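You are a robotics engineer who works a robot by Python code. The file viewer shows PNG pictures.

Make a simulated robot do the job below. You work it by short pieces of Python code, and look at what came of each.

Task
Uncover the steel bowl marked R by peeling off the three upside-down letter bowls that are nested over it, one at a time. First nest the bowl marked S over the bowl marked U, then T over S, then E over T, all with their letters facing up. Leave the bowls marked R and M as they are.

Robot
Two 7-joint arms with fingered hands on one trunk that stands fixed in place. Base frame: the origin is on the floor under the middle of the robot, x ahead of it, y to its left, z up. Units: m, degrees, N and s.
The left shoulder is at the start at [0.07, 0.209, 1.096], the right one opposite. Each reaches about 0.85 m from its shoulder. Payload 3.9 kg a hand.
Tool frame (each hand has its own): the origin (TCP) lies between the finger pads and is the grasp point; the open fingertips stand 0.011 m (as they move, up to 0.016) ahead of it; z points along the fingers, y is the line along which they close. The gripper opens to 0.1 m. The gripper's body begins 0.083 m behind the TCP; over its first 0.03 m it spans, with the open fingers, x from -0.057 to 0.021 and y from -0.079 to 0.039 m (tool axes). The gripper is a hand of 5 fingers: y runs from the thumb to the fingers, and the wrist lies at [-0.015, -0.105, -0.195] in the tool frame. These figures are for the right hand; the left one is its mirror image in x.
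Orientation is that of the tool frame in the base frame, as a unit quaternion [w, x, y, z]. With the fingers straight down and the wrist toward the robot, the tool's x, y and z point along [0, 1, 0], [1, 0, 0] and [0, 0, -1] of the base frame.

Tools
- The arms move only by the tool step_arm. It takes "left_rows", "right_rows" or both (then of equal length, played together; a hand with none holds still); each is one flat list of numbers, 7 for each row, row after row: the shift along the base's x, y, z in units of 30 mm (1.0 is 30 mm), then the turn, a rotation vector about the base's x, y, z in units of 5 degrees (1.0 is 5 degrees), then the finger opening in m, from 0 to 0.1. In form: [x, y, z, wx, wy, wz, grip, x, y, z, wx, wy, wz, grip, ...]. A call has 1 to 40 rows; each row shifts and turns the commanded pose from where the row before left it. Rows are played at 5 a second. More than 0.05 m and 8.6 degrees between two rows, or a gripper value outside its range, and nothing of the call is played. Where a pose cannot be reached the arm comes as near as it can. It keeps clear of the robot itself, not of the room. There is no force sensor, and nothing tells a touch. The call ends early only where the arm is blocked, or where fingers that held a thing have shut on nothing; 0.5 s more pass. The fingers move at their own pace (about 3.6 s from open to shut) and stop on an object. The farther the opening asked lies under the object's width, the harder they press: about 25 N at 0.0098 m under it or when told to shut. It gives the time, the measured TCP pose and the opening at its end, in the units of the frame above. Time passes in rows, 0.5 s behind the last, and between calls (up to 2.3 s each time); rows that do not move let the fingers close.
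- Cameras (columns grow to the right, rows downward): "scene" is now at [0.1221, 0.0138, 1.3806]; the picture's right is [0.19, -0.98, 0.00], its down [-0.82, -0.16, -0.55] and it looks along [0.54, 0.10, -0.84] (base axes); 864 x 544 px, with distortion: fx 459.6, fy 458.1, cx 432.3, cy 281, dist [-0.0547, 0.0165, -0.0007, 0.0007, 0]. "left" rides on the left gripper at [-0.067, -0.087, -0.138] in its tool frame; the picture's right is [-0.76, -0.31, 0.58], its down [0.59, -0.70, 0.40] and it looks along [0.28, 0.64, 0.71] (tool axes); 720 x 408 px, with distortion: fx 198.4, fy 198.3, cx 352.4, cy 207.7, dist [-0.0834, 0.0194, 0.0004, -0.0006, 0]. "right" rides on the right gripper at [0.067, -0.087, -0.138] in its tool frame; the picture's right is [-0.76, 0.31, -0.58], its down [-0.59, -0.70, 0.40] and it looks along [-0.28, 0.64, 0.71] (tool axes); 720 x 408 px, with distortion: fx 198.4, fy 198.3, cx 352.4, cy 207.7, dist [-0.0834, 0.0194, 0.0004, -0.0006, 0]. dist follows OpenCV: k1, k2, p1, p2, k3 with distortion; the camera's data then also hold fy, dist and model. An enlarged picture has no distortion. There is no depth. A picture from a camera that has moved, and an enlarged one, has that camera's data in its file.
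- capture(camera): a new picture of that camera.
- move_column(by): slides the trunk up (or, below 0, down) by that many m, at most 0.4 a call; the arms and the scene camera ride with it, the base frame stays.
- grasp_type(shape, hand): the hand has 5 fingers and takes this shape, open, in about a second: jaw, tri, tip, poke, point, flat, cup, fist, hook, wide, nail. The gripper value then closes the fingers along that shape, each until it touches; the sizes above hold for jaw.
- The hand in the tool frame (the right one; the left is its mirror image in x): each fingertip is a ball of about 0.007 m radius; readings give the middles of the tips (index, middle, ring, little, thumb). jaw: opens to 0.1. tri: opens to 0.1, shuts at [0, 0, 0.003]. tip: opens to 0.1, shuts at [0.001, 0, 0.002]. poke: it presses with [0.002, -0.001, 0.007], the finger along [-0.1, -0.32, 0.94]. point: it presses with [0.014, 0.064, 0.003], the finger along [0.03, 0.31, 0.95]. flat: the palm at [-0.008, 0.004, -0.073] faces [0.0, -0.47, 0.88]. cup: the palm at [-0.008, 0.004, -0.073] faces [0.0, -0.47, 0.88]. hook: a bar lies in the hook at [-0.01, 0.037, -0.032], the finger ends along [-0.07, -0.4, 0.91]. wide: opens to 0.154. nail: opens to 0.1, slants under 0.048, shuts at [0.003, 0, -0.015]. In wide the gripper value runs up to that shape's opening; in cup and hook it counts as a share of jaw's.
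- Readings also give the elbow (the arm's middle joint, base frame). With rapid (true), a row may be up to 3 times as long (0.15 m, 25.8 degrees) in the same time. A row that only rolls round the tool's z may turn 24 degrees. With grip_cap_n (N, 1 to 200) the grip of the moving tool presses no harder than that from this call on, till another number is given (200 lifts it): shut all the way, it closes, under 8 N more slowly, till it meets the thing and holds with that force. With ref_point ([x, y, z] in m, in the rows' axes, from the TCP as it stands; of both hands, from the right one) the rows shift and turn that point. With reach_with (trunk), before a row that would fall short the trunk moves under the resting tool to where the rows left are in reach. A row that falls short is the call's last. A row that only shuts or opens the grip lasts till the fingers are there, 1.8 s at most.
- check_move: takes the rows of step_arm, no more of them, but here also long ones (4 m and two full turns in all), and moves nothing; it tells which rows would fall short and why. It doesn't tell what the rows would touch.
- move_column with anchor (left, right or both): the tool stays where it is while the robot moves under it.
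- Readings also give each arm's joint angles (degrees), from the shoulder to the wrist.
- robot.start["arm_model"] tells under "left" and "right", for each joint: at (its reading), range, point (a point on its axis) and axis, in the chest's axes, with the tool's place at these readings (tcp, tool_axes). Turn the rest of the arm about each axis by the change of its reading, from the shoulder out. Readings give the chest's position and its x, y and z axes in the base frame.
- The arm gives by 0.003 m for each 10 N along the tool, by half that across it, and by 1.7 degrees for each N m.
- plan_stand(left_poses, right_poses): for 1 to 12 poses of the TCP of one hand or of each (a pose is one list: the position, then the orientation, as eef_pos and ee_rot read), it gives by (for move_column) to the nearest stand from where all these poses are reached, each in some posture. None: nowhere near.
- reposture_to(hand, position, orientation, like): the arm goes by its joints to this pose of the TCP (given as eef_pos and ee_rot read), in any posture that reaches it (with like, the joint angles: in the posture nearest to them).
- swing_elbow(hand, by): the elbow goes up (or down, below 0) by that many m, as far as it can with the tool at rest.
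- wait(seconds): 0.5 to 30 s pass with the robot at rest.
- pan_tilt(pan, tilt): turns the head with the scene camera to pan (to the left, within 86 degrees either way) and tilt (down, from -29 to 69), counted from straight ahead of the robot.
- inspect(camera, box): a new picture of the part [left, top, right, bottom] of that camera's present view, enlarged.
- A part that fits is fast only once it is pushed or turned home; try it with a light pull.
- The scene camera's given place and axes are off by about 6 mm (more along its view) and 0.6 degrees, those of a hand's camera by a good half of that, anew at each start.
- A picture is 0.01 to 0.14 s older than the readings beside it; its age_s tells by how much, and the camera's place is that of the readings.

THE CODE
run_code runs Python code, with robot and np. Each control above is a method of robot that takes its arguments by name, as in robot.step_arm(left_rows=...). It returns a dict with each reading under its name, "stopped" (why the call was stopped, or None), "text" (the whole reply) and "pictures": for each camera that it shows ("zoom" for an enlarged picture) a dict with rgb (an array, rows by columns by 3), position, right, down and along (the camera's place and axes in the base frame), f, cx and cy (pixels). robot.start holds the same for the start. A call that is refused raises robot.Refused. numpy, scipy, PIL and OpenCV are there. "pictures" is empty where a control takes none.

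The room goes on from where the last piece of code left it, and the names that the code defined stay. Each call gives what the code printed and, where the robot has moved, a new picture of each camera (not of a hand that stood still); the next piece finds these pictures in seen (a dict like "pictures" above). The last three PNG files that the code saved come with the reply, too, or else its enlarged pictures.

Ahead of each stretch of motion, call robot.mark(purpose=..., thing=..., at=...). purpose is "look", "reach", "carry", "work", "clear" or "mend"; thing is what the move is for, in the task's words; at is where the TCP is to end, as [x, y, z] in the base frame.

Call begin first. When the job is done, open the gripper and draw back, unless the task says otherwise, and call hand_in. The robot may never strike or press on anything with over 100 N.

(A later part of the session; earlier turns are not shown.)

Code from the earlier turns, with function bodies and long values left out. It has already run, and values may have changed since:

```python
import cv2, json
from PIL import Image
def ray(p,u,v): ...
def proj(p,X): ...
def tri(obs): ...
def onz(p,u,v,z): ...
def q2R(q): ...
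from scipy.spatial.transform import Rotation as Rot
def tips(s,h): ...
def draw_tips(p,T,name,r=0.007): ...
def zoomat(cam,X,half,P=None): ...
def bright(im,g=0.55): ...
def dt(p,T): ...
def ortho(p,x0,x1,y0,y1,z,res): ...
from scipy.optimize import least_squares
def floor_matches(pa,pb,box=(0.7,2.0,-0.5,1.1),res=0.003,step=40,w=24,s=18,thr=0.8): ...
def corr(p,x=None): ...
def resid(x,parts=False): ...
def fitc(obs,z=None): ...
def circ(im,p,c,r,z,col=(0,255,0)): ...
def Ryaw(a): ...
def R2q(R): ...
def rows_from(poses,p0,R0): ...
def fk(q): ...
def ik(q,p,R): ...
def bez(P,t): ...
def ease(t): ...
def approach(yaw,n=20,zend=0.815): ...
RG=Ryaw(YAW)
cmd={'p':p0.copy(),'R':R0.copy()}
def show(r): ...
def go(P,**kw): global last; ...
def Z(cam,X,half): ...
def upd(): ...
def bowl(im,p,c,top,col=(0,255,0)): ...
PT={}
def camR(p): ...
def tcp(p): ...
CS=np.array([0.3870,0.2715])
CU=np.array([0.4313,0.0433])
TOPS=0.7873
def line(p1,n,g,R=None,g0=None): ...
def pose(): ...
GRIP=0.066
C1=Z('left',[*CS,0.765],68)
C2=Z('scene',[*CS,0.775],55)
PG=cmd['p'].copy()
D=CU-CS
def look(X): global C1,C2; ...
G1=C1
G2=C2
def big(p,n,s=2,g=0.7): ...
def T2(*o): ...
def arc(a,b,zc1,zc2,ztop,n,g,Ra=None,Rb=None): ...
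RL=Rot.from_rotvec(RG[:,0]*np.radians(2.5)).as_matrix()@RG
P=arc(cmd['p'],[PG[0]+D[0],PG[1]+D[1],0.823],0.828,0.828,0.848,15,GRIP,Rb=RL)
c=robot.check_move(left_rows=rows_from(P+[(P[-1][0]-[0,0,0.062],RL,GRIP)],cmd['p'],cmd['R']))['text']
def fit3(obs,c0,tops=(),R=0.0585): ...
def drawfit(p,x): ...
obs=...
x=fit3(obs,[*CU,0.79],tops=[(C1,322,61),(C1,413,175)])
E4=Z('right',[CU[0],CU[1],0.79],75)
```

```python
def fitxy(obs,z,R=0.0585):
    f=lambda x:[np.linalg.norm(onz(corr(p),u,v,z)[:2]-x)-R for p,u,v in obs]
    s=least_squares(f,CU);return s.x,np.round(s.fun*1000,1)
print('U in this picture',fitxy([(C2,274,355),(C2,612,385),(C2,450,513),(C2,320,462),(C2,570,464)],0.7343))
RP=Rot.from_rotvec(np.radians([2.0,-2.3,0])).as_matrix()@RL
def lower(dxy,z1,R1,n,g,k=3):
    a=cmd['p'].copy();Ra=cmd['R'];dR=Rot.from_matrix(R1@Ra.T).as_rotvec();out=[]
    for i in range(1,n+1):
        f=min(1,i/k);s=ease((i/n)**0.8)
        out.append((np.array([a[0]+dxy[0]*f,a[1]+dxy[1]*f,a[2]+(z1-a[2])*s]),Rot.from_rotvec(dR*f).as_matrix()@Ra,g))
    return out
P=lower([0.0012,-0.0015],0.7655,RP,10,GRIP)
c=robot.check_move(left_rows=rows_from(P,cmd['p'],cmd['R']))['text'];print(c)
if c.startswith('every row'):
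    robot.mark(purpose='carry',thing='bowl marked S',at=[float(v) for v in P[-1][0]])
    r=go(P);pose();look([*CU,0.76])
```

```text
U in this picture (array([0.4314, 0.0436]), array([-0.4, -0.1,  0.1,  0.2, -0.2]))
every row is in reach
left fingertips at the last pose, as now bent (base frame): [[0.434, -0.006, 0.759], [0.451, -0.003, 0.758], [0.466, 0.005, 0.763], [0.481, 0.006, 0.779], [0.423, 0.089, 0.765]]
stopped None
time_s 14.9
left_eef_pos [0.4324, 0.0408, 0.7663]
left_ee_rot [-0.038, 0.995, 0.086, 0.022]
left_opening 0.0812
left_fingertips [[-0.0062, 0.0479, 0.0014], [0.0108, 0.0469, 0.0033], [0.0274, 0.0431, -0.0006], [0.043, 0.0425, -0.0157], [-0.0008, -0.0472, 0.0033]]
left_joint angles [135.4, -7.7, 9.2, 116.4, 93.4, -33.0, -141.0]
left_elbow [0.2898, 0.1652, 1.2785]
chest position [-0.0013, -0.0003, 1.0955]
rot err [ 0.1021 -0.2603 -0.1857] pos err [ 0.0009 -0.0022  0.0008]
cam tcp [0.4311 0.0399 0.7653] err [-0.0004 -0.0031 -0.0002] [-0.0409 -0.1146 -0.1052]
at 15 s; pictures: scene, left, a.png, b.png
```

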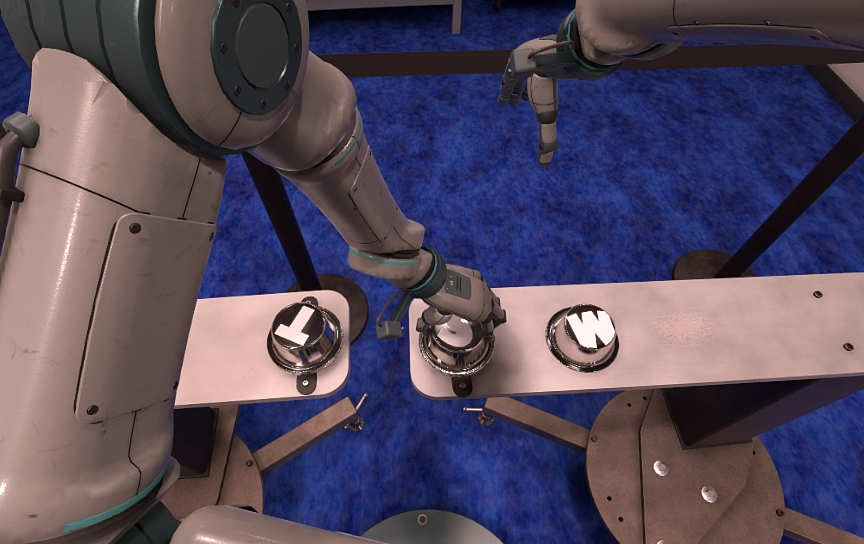

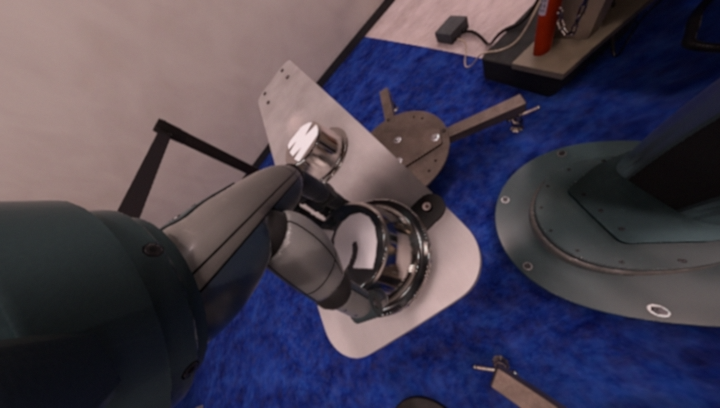

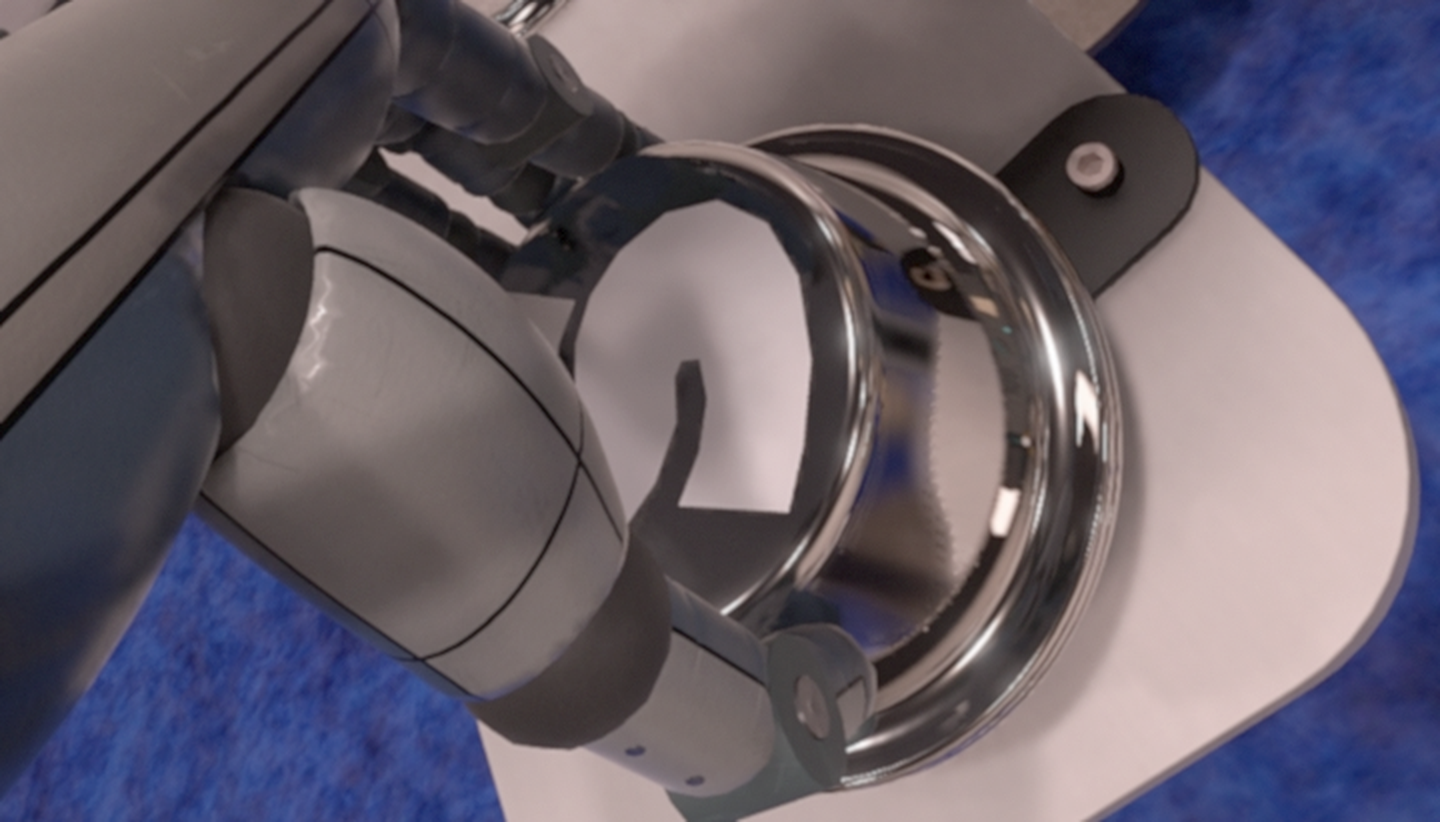

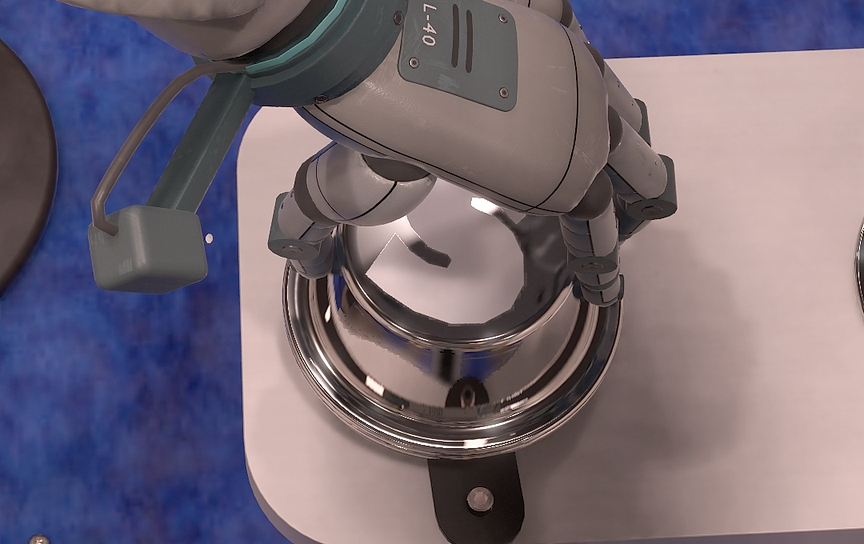

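```python
print(T2((C1,395,256.5),(C2,365,275)),T2((C1,339.5,253),(C2,395,233)),T2((C1,349,180),(C2,446,268)),sep='\n')
E1=Z('scene',[CU[0]-0.05,CU[1]-0.01,0.735],25);big(E1,'a',1)
E2=Z('scene',[*CS,0.76],45);im=bright(E2['rgb'],0.7).copy();bowl(im,E2,CS,TOPS-0.0033);Image.fromarray(im).save('b.png')
```

```text
(array([0.4122, 0.0694, 0.7797]), [0.0007, 0.0007])
(array([0.429 , 0.0627, 0.7797]), [0.0007, 0.0007])
(array([0.4195, 0.0443, 0.7808]), [0.0006, 0.0006])
at 15 s; pictures: a.png, b.png
```

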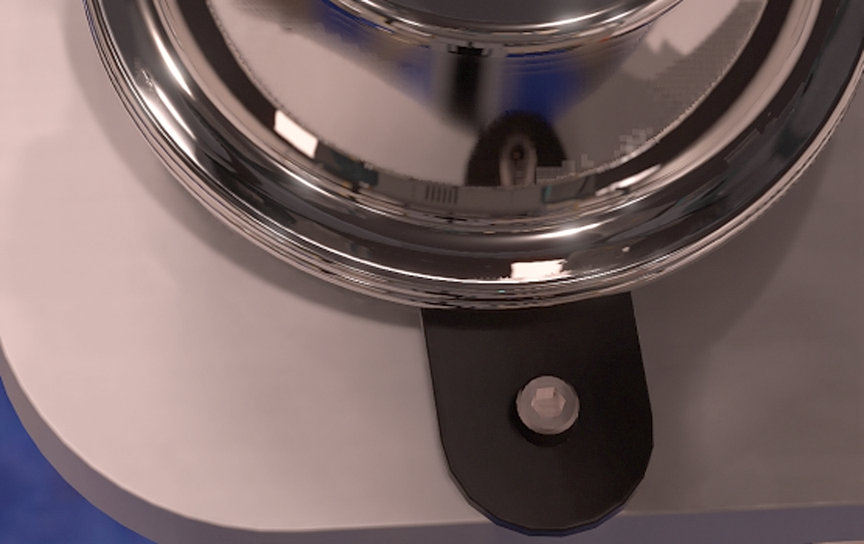

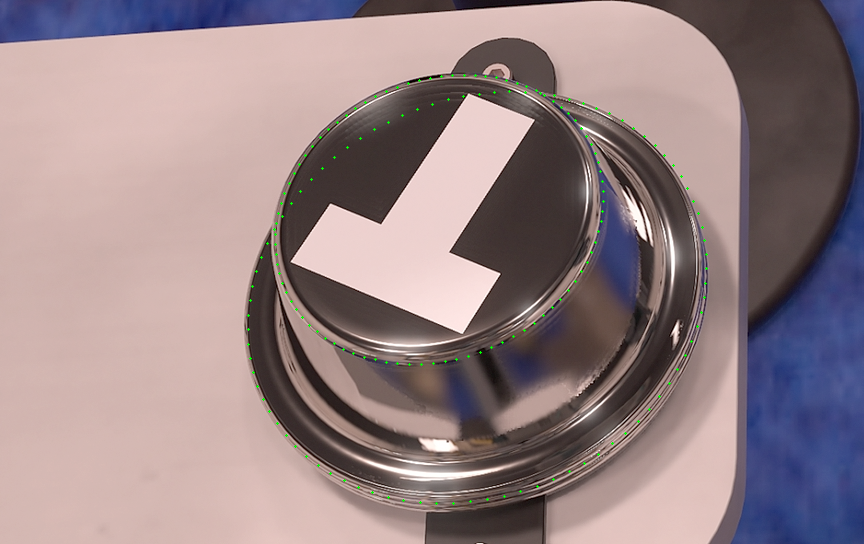

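```python
TM={k:onz(corr(E2),u,v,0.784)-[*CS,0.784] for k,(u,v) in dict(t1=(290,263),t2=(329,204),t3=(381,223),t4=(470,94),t5=(535,120),t6=(449,252),t7=(501,273),t8=(462,334)).items()}
RG1=Rot.from_rotvec(RG[:,0]*np.radians(1.2)).as_matrix()@RG
PT_=np.array([PG[0]-0.0005,PG[1]+0.0003,0.7645])
P=arc(cmd['p'],PT_,0.801,0.805,0.824,17,0.1,Rb=RG1)
c=robot.check_move(left_rows=rows_from(P,cmd['p'],cmd['R']))['text'];print(c);print(np.array([p[0] for p in P]))
if c.startswith('every row'):
    robot.mark(purpose='clear',thing='bowl marked S',at=[float(v) for v in cmd['p']])
    r=go([(cmd['p'].copy(),cmd['R'],0.1)])
    if r['left_opening']>0.097:
        robot.mark(purpose='reach',thing='bowl marked T',at=[float(v) for v in PT_])
        r=go(P);pose();look([*CS,0.765])
```

```text
every row is in reach
left fingertips at the last pose, as now bent (base frame): [[0.388, 0.224, 0.761], [0.404, 0.228, 0.759], [0.42, 0.235, 0.763], [0.435, 0.237, 0.779], [0.377, 0.319, 0.761]]
[[0.4315 0.043  0.7703]
 [0.4315 0.043  0.778 ]
 [0.4315 0.043  0.7884]
 [0.4315 0.043  0.8013]
 [0.4299 0.0512 0.8153]
 [0.4246 0.0778 0.8221]
 [0.4182 0.1096 0.8237]
 [0.4115 0.143  0.824 ]
 [0.4048 0.1769 0.824 ]
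 [0.3981 0.2103 0.8237]
 [0.3917 0.2421 0.822 ]
 [0.3865 0.2681 0.8148]
 [0.3855 0.273  0.8003]
 [0.3855 0.273  0.7874]
 [0.3855 0.273  0.777 ]
 [0.3855 0.273  0.7693]
 [0.3855 0.273  0.7645]]
stopped None
time_s 15.9
left_eef_pos [0.4308, 0.0419, 0.7646]
left_ee_rot [-0.039, 0.995, 0.086, 0.02]
left_opening 0.1001
left_fingertips [[-0.0061, 0.0565, 0.0], [0.0112, 0.0576, 0.0037], [0.0276, 0.058, 0.0001], [0.0427, 0.0525, -0.0205], [-0.0002, -0.0577, 0.0033]]
left_joint angles [135.2, -7.8, 9.1, 116.3, 93.4, -33.0, -140.9]
left_elbow [0.2915, 0.161, 1.2776]
chest position [-0.0008, -0.0004, 1.0954]
rot err [ 0.1961 -0.0221 -0.1748] pos err [-0.0007 -0.0011 -0.0009]
stopped None
time_s 19.7
left_eef_pos [0.387, 0.2714, 0.7637]
left_ee_rot [-0.01, 0.996, 0.086, -0.001]
left_opening 0.1001
left_fingertips [[-0.0061, 0.0565, 0.0], [0.0112, 0.0576, 0.0037], [0.0284, 0.0578, 0.0001], [0.0429, 0.0524, -0.02], [-0.0002, -0.0577, 0.0033]]
left_joint angles [135.4, 15.1, -21.8, 116.8, 74.0, -55.2, -145.0]
left_elbow [0.2846, 0.2917, 1.2742]
chest position [-0.0008, -0.0003, 1.0952]
rot err [-0.0501  0.007  -0.1299] pos err [ 0.0015 -0.0016 -0.0008]
cam tcp [0.3858 0.2709 0.7628] err [ 0.0003 -0.0022 -0.0017] [-0.0592  0.0537 -0.1258]
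at 20 s; pictures: scene, left, a.png, b.png
```

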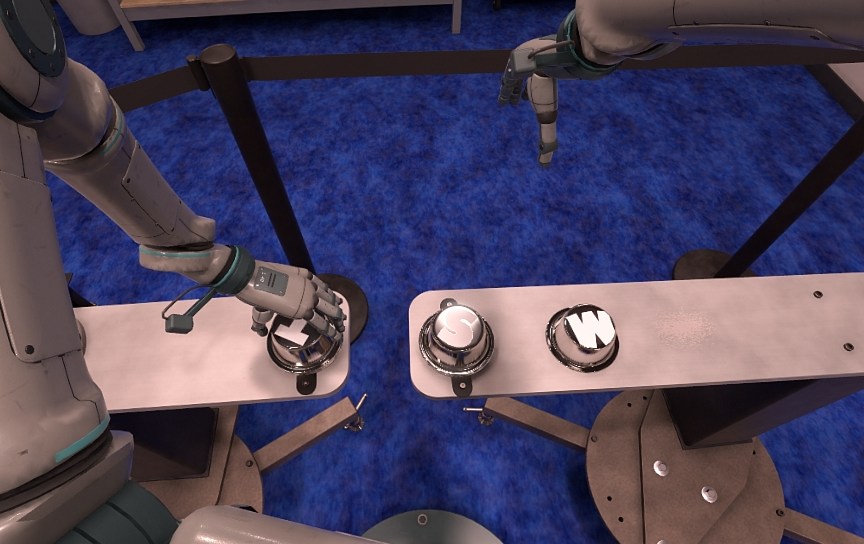

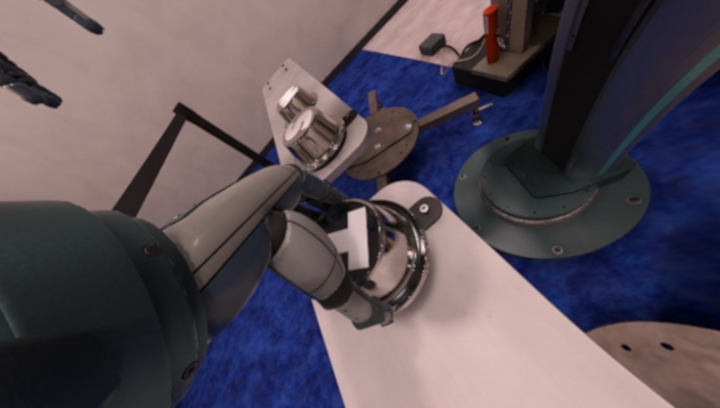

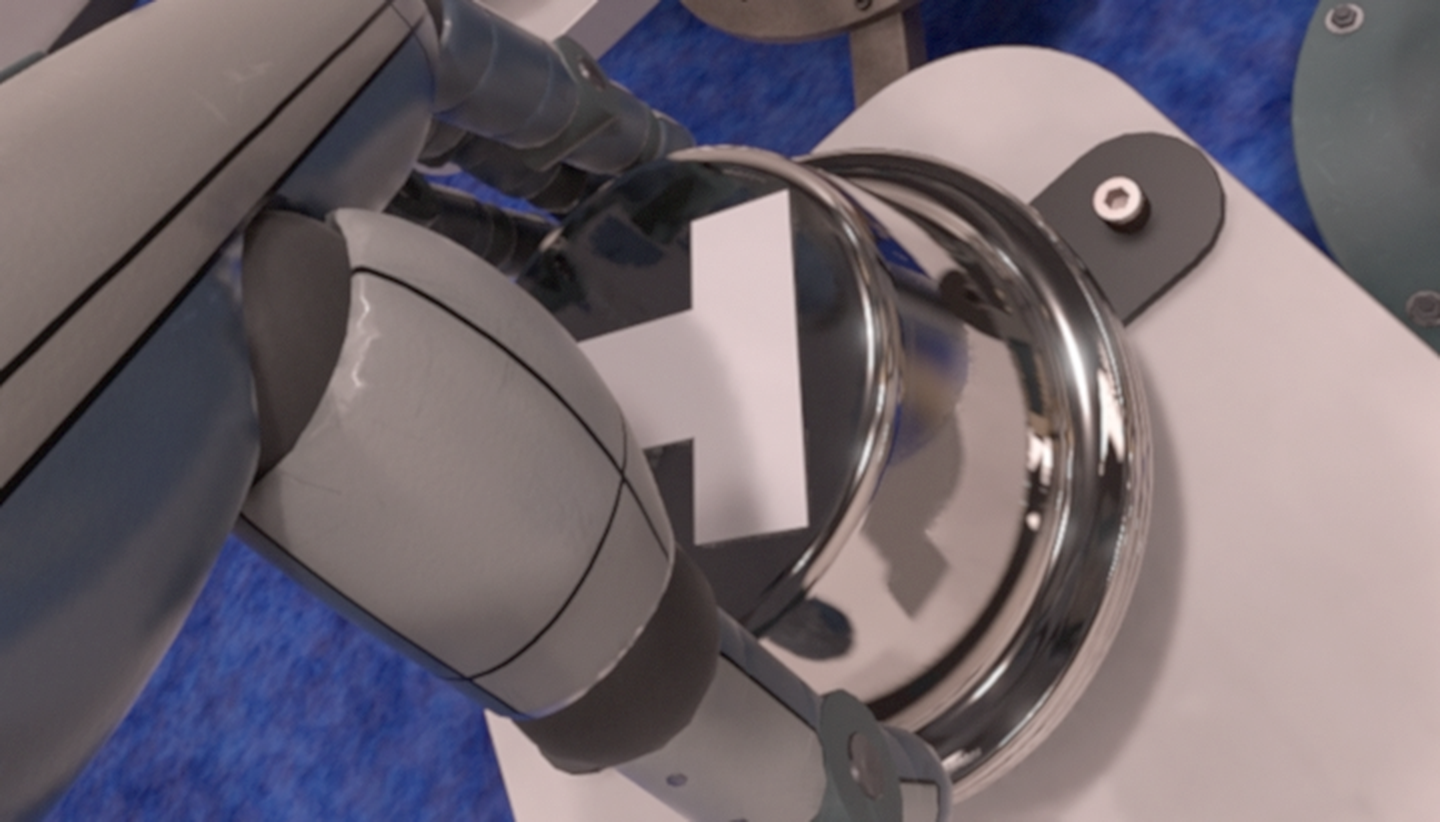

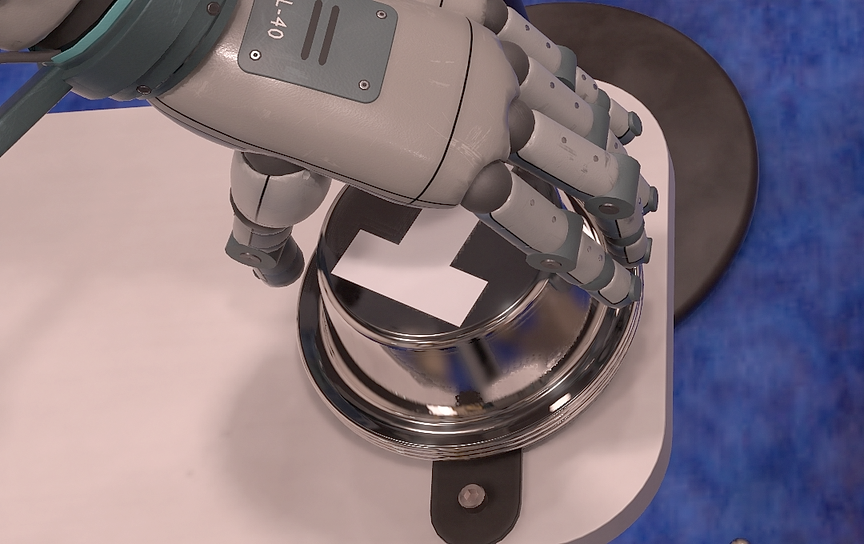

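```python
r=go([(cmd['p'].copy(),cmd['R'],GRIP)]*2,grip_cap_n=13)
if 0.078<r['left_opening']<0.089:
    robot.mark(purpose='carry',thing='bowl marked T',at=[float(PT_[0]+D[0]),float(PT_[1]+D[1]),0.766])
    r=go(line(PT_+[0,0,0.028],6,GRIP,R=RG1));pose();look([*CS,0.775])
    E2=Z('right',[CS[0]+0.035,CS[1]-0.045,0.755],34);big(E2,'c')
```

```text
stopped None
time_s 21.0
left_eef_pos [0.3868, 0.2715, 0.7647]
left_ee_rot [-0.01, 0.996, 0.086, -0.001]
left_opening 0.083
left_fingertips [[-0.007, 0.048, 0.0021], [0.0103, 0.0473, 0.0034], [0.028, 0.0419, 0.0005], [0.043, 0.0409, -0.0148], [0.0005, -0.0504, 0.0023]]
left_joint angles [135.6, 14.9, -21.8, 117.0, 74.1, -55.1, -145.0]
left_elbow [0.2816, 0.2942, 1.2745]
chest position [-0.001, -0.0007, 1.0953]
rot err [-0.0501  0.007  -0.1299] pos err [ 0.0013 -0.0015  0.0002]
stopped None
time_s 22.5
left_eef_pos [0.3843, 0.2726, 0.7919]
left_ee_rot [-0.01, 0.996, 0.086, -0.001]
left_opening 0.0814
left_fingertips [[-0.0056, 0.0472, 0.0017], [0.0117, 0.0485, 0.0042], [0.028, 0.0419, 0.0005], [0.043, 0.0409, -0.0148], [0.0003, -0.0485, 0.0028]]
left_joint angles [140.4, 12.4, -23.9, 119.2, 73.3, -58.1, -141.5]
left_elbow [0.2691, 0.2832, 1.2943]
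chest position [-0.0008, -0.0005, 1.0958]
rot err [-0.0501  0.007  -0.1299] pos err [-0.0012 -0.0004 -0.0006]
cam tcp [0.3847 0.2716 0.7915] err [-0.0008 -0.0014 -0.001 ] [-0.036  -0.0034 -0.0015]
at 23 s; pictures: scene, left, a.png, b.png, c.png
```

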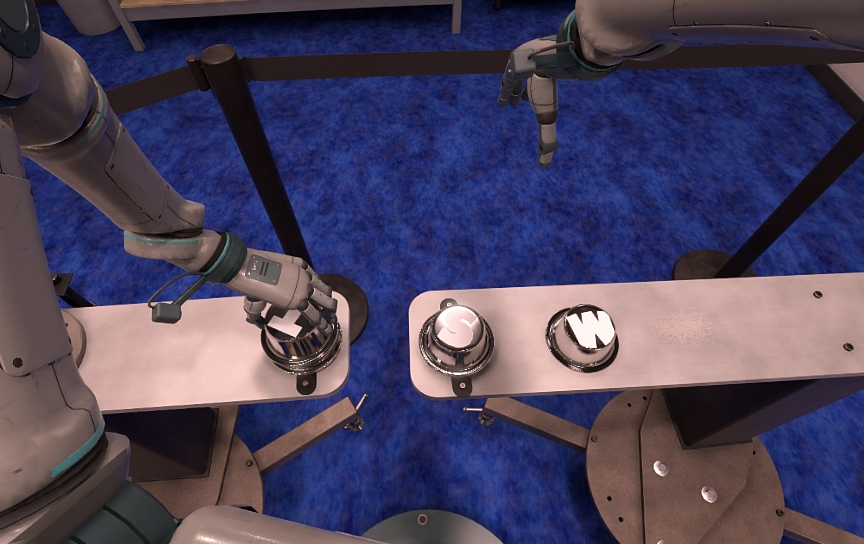

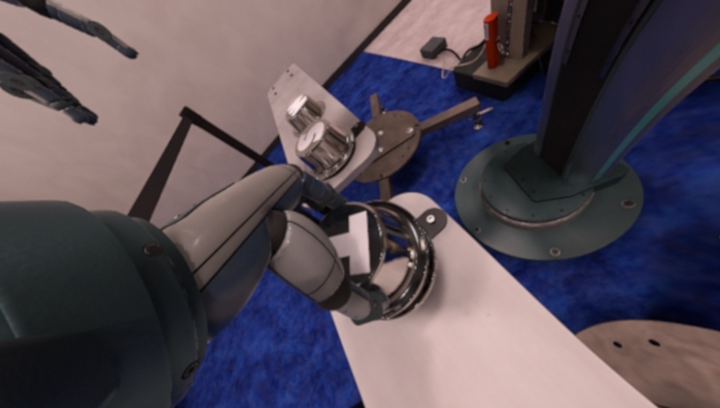

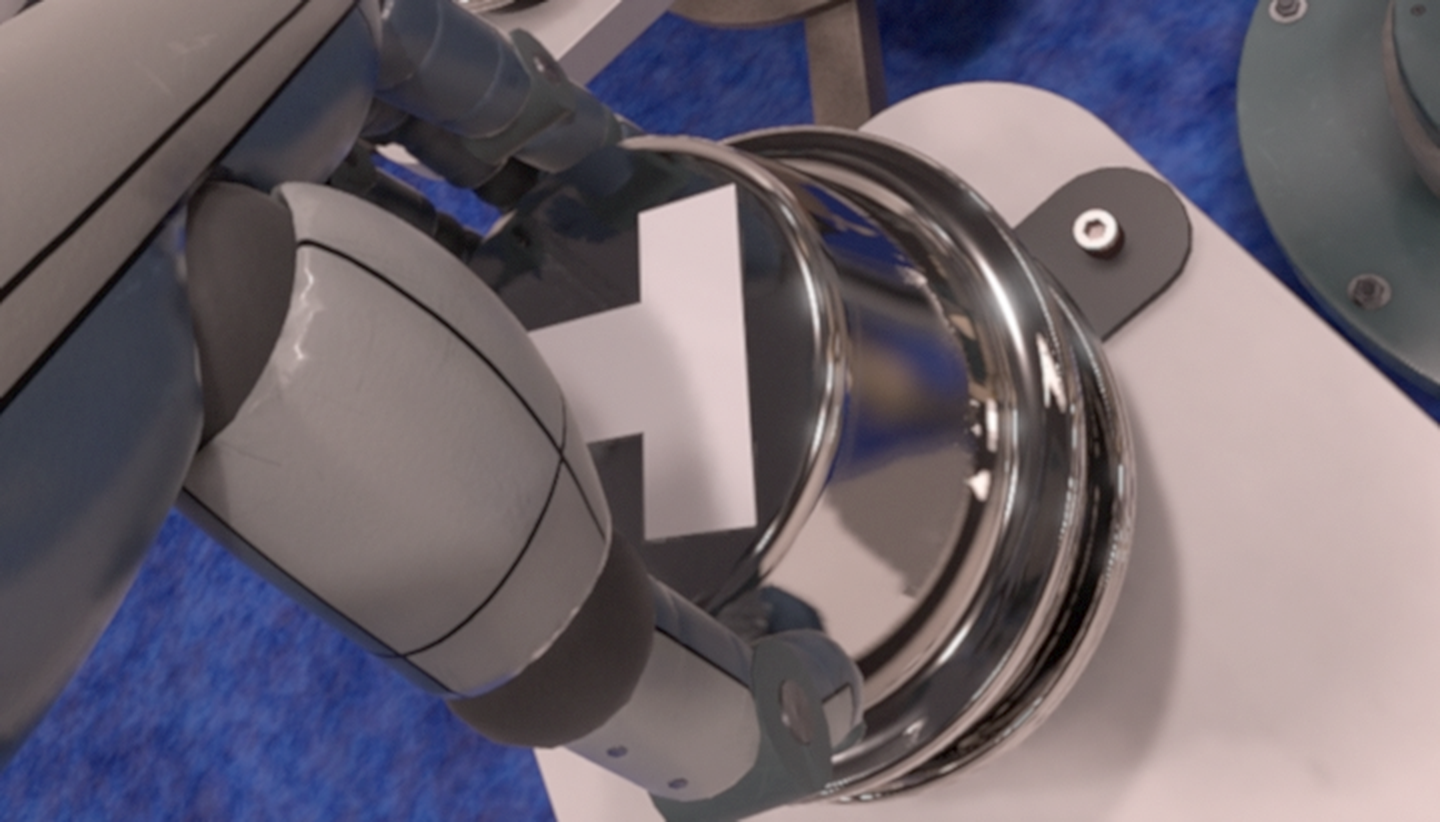

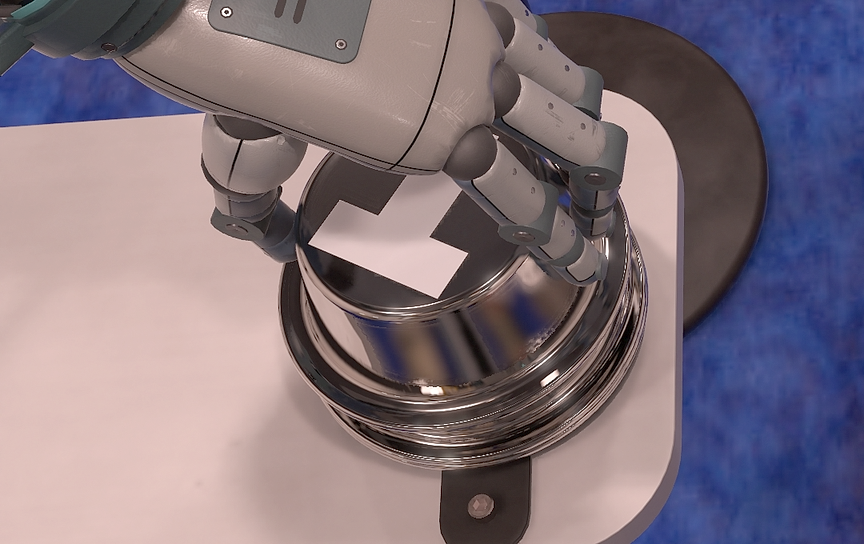

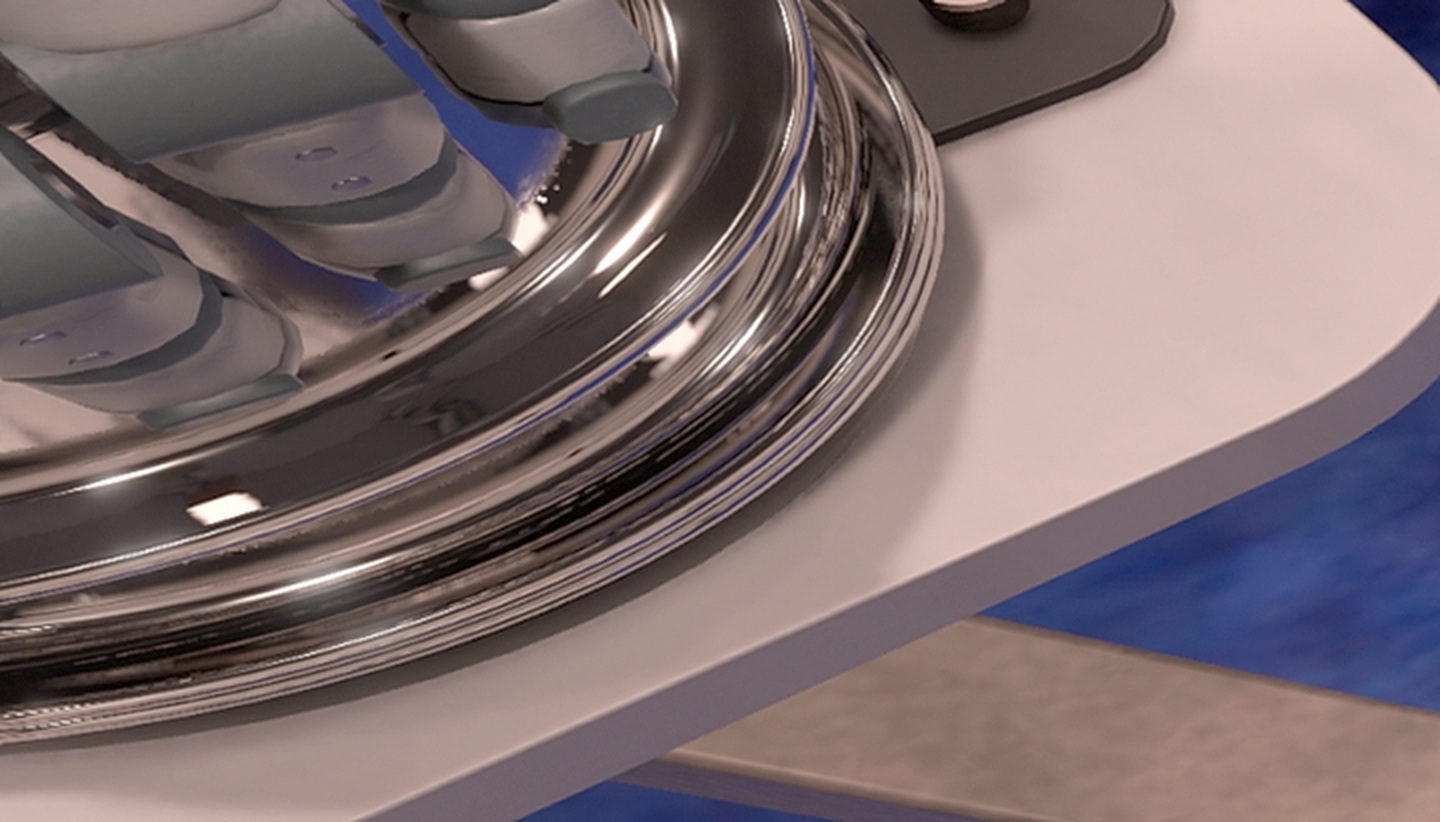

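```python
def fitb(M,pts,rim,c0):
    def f(x):
        Rm=Rot.from_rotvec(x[3:6]).as_matrix();n=Rm[:,2];out=[]
        for k,p,u,v in pts:
            o,d=ray(corr(p),u,v);o=o+(x[6:9] if p['cam']=='left' else 0);out+=list(np.cross(x[:3]+Rm@M[k]-o,d))
        c=x[:3]-0.044*n
        for p,u,v in rim:
            o,d=ray(corr(p),u,v);o=o+(x[6:9] if p['cam']=='left' else 0);X=o+d*((c-o)@n)/(d@n);out.append(np.linalg.norm(X-c)-0.0583)
        return out+list(x[6:9]*0.3)
    s=least_squares(f,[*c0,0,0,0,0,0,0]);x=s.x
    print('top',x[:3],'flange',x[:3]-0.044*Rot.from_rotvec(x[3:6]).as_matrix()[:,2],'rot',np.degrees(x[3:6]),'camshift',x[6:],'max res',np.abs(s.fun).max());return x
pts=[('t1',C1,378,262.5),('t2',C1,322.5,270),('t3',C1,322,216),('t6',C1,320.5,151.5),('t7',C1,319.5,106.5),('t8',C1,367.5,92),('t1',C2,308,244),('t2',C2,339,199),('t3',C2,378,214),('t6',C2,429,236),('t7',C2,468,253),('t8',C2,437,298)]
rim=[(C1,402,63),(C1,470,80),(C1,505,113),(C2,278,300),(C2,296,365),(C2,325,398)]
x=fitb(TM,pts,rim,[*CS,0.81])
def place_cmd(x,topz,gain=1.0):
    dR=Rot.from_rotvec([-gain*x[3],-gain*x[4],0]).as_matrix()
    return np.array([*CU,topz])-dR@(x[:3]-cmd['p']),dR@cmd['R']
pp,RP=place_cmd(x,0.7838);print(pp,np.degrees(Rot.from_matrix(RP@RG.T).as_rotvec()))
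if np.linalg.norm(pp-[0.4315,0.043,0.767])<0.007 and np.degrees(np.linalg.norm(x[3:5]))<6:
    P=arc(cmd['p'],pp+[0,0,0.056],0.824,0.828,0.845,15,GRIP,Rb=RP)
    c=robot.check_move(left_rows=rows_from(P+[(pp,RP,GRIP)],cmd['p'],cmd['R']))['text'];print(c)
    if c.startswith('every row'):
        robot.mark(purpose='carry',thing='bowl marked T',at=[float(v) for v in pp])
        r=go(P);pose();look([*CU,0.80])
```

```text
top [0.3871 0.2745 0.8096] flange [0.3863 0.2734 0.7657] rot [-1.3328  1.1116 -1.1289] camshift [ 0.0005 -0.0002 -0.0002] max res 0.00047971634279898173
[0.43   0.0423 0.7666] [ 2.5145 -0.9032  0.0139]
every row is in reach
left fingertips at the last pose, as now bent (base frame): [[0.432, -0.006, 0.761], [0.449, -0.004, 0.76], [0.465, 0.005, 0.763], [0.479, 0.008, 0.78], [0.421, 0.09, 0.764]]
stopped None
time_s 26.0
left_eef_pos [0.4303, 0.0436, 0.8234]
left_ee_rot [-0.019, 0.996, 0.086, 0.009]
left_opening 0.0811
left_fingertips [[-0.0056, 0.0472, 0.0017], [0.0107, 0.0476, 0.0043], [0.028, 0.0419, 0.0005], [0.043, 0.0409, -0.0148], [0.0003, -0.0485, 0.0028]]
left_joint angles [145.8, -8.3, 8.0, 119.7, 86.5, -40.9, -126.5]
left_elbow [0.255, 0.1606, 1.3125]
chest position [-0.0009, -0.0005, 1.0962]
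rot err [-0.2542  0.0686 -0.1444] pos err [0.0003 0.0013 0.0008]
cam tcp [0.4302 0.0409 0.8246] err [ 0.0002 -0.0014  0.002 ] [-0.2579  0.11   -0.0747]
at 26 s; pictures: scene, left, a.png, b.png
```

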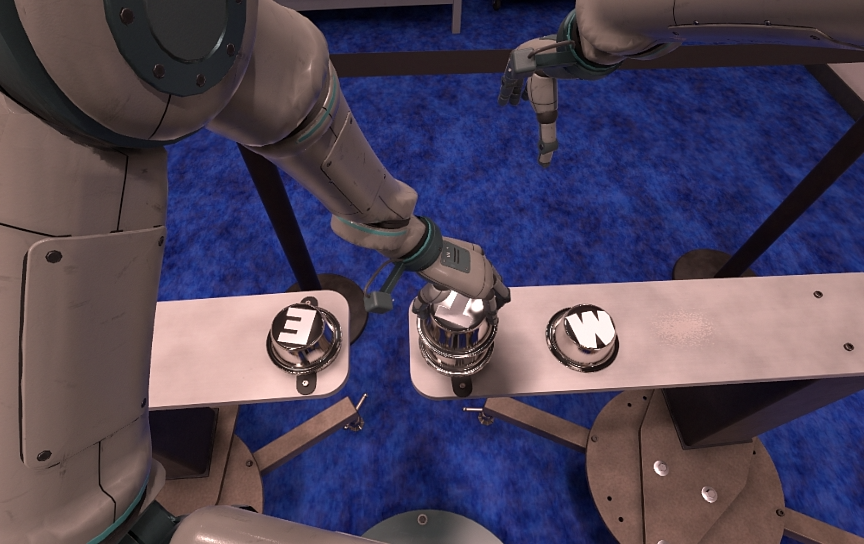

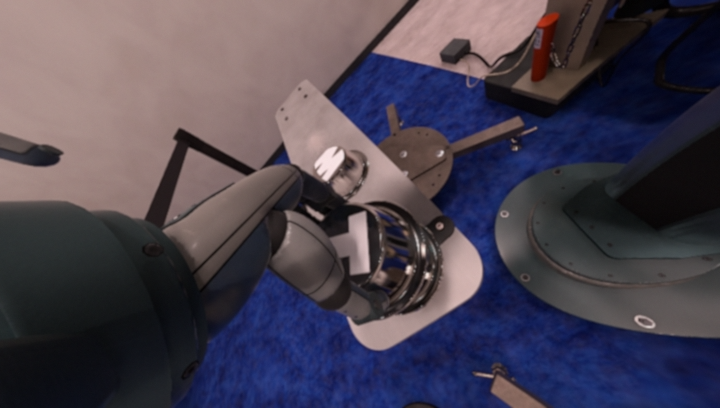

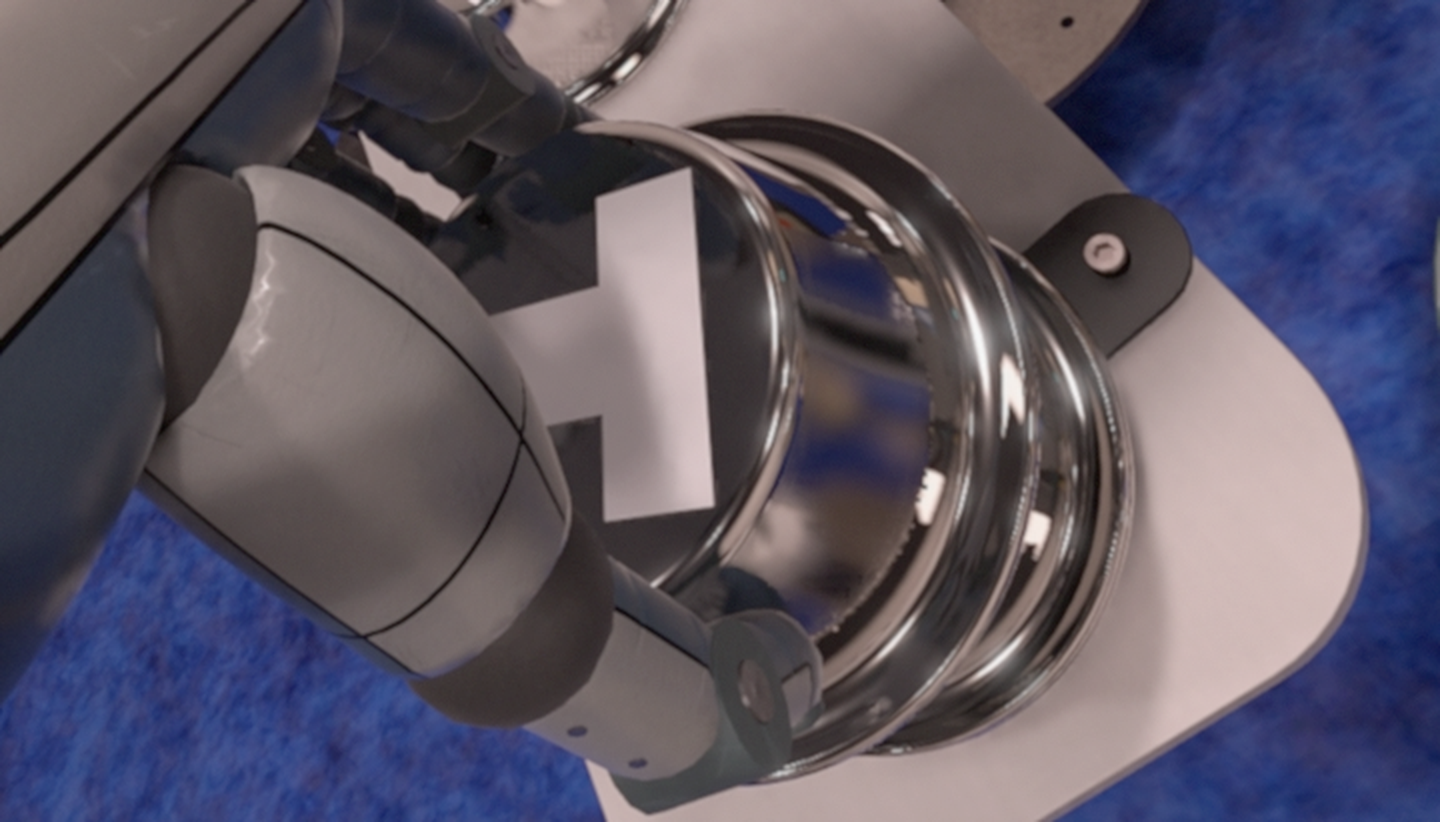

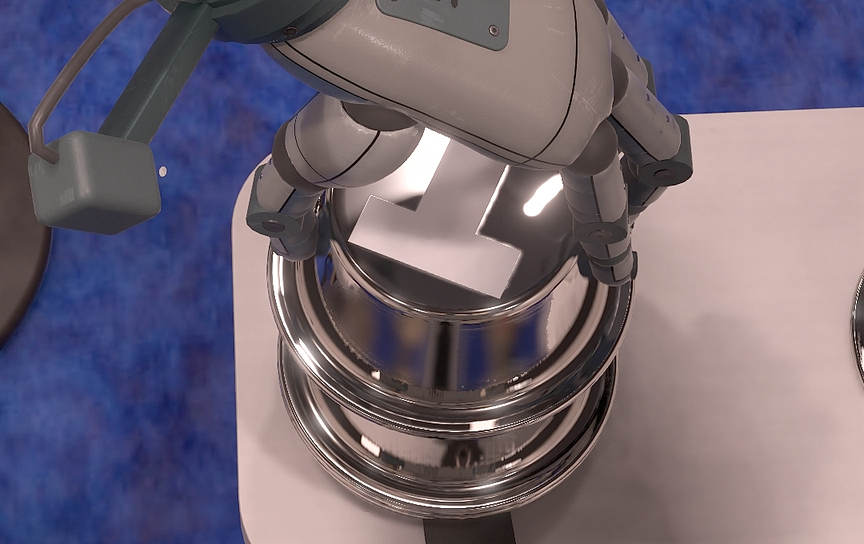

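```python
pts=[('t1',C1,357,253.5),('t2',C1,302.5,261),('t3',C1,301.5,207.5),('t6',C1,299.5,143),('t7',C1,298,99),('t8',C1,345.5,84),('t1',C2,347,241),('t2',C2,372,195),('t3',C2,416,211),('t6',C2,475,234),('t7',C2,522,251),('t8',C2,500,298)]
rim=[(C1,385,54),(C1,450,72),(C1,487,108),(C1,400,389),(C2,266,285),(C2,300,372),(C2,460,437),(C2,620,345),(C2,634,295)]
x=fitb(TM,pts,rim,[*CU,0.84])
pp2,RP2=place_cmd(x,0.7838);print(pp2,pp)
if np.linalg.norm(pp2-pp)<0.004 and np.degrees(np.linalg.norm(x[3:5]))<3:
    P=lower((pp2-cmd['p'])[:2]*0.8,min(pp[2],pp2[2])-0.001,RP2,9,GRIP)
    robot.mark(purpose='carry',thing='bowl marked T',at=[float(v) for v in P[-1][0]])
    r=go(P);pose();look([*CU,0.76])
    E2=Z('scene',[*CS,0.76],45);im=bright(E2['rgb'],0.7).copy();bowl(im,E2,CS,TOPS-0.0066);Image.fromarray(im).save('c.png')
```

```text
top [0.4326 0.0441 0.8423] flange [0.4318 0.0444 0.7983] rot [ 0.2769  1.055  -0.431 ] camshift [ 0.0007  0.0002 -0.0008] max res 0.0011812224111146033
[0.4291 0.0413 0.7641] [0.43   0.0423 0.7666]
stopped None
time_s 28.1
left_eef_pos [0.4297, 0.0412, 0.7651]
left_ee_rot [-0.018, 0.996, 0.087, 0.02]
left_opening 0.0749
left_fingertips [[-0.0059, 0.0476, 0.002], [0.0105, 0.0477, 0.0036], [0.0278, 0.0416, 0.0], [0.043, 0.0409, -0.0148], [-0.0002, -0.0472, 0.0026]]
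left_joint angles [134.5, -6.9, 8.4, 116.7, 96.4, -35.6, -143.5]
left_elbow [0.2947, 0.1708, 1.2734]
chest position [-0.0011, 0.0013, 1.0958]
rot err [ 0.018  -0.1442 -0.0576] pos err [ 0.0004 -0.0003  0.002 ]
cam tcp [0.4299 0.0406 0.7653] err [ 0.0007 -0.0009  0.0022] [-0.0301 -0.0857  0.0081]
at 28 s; pictures: scene, left, a.png, b.png, c.png
```

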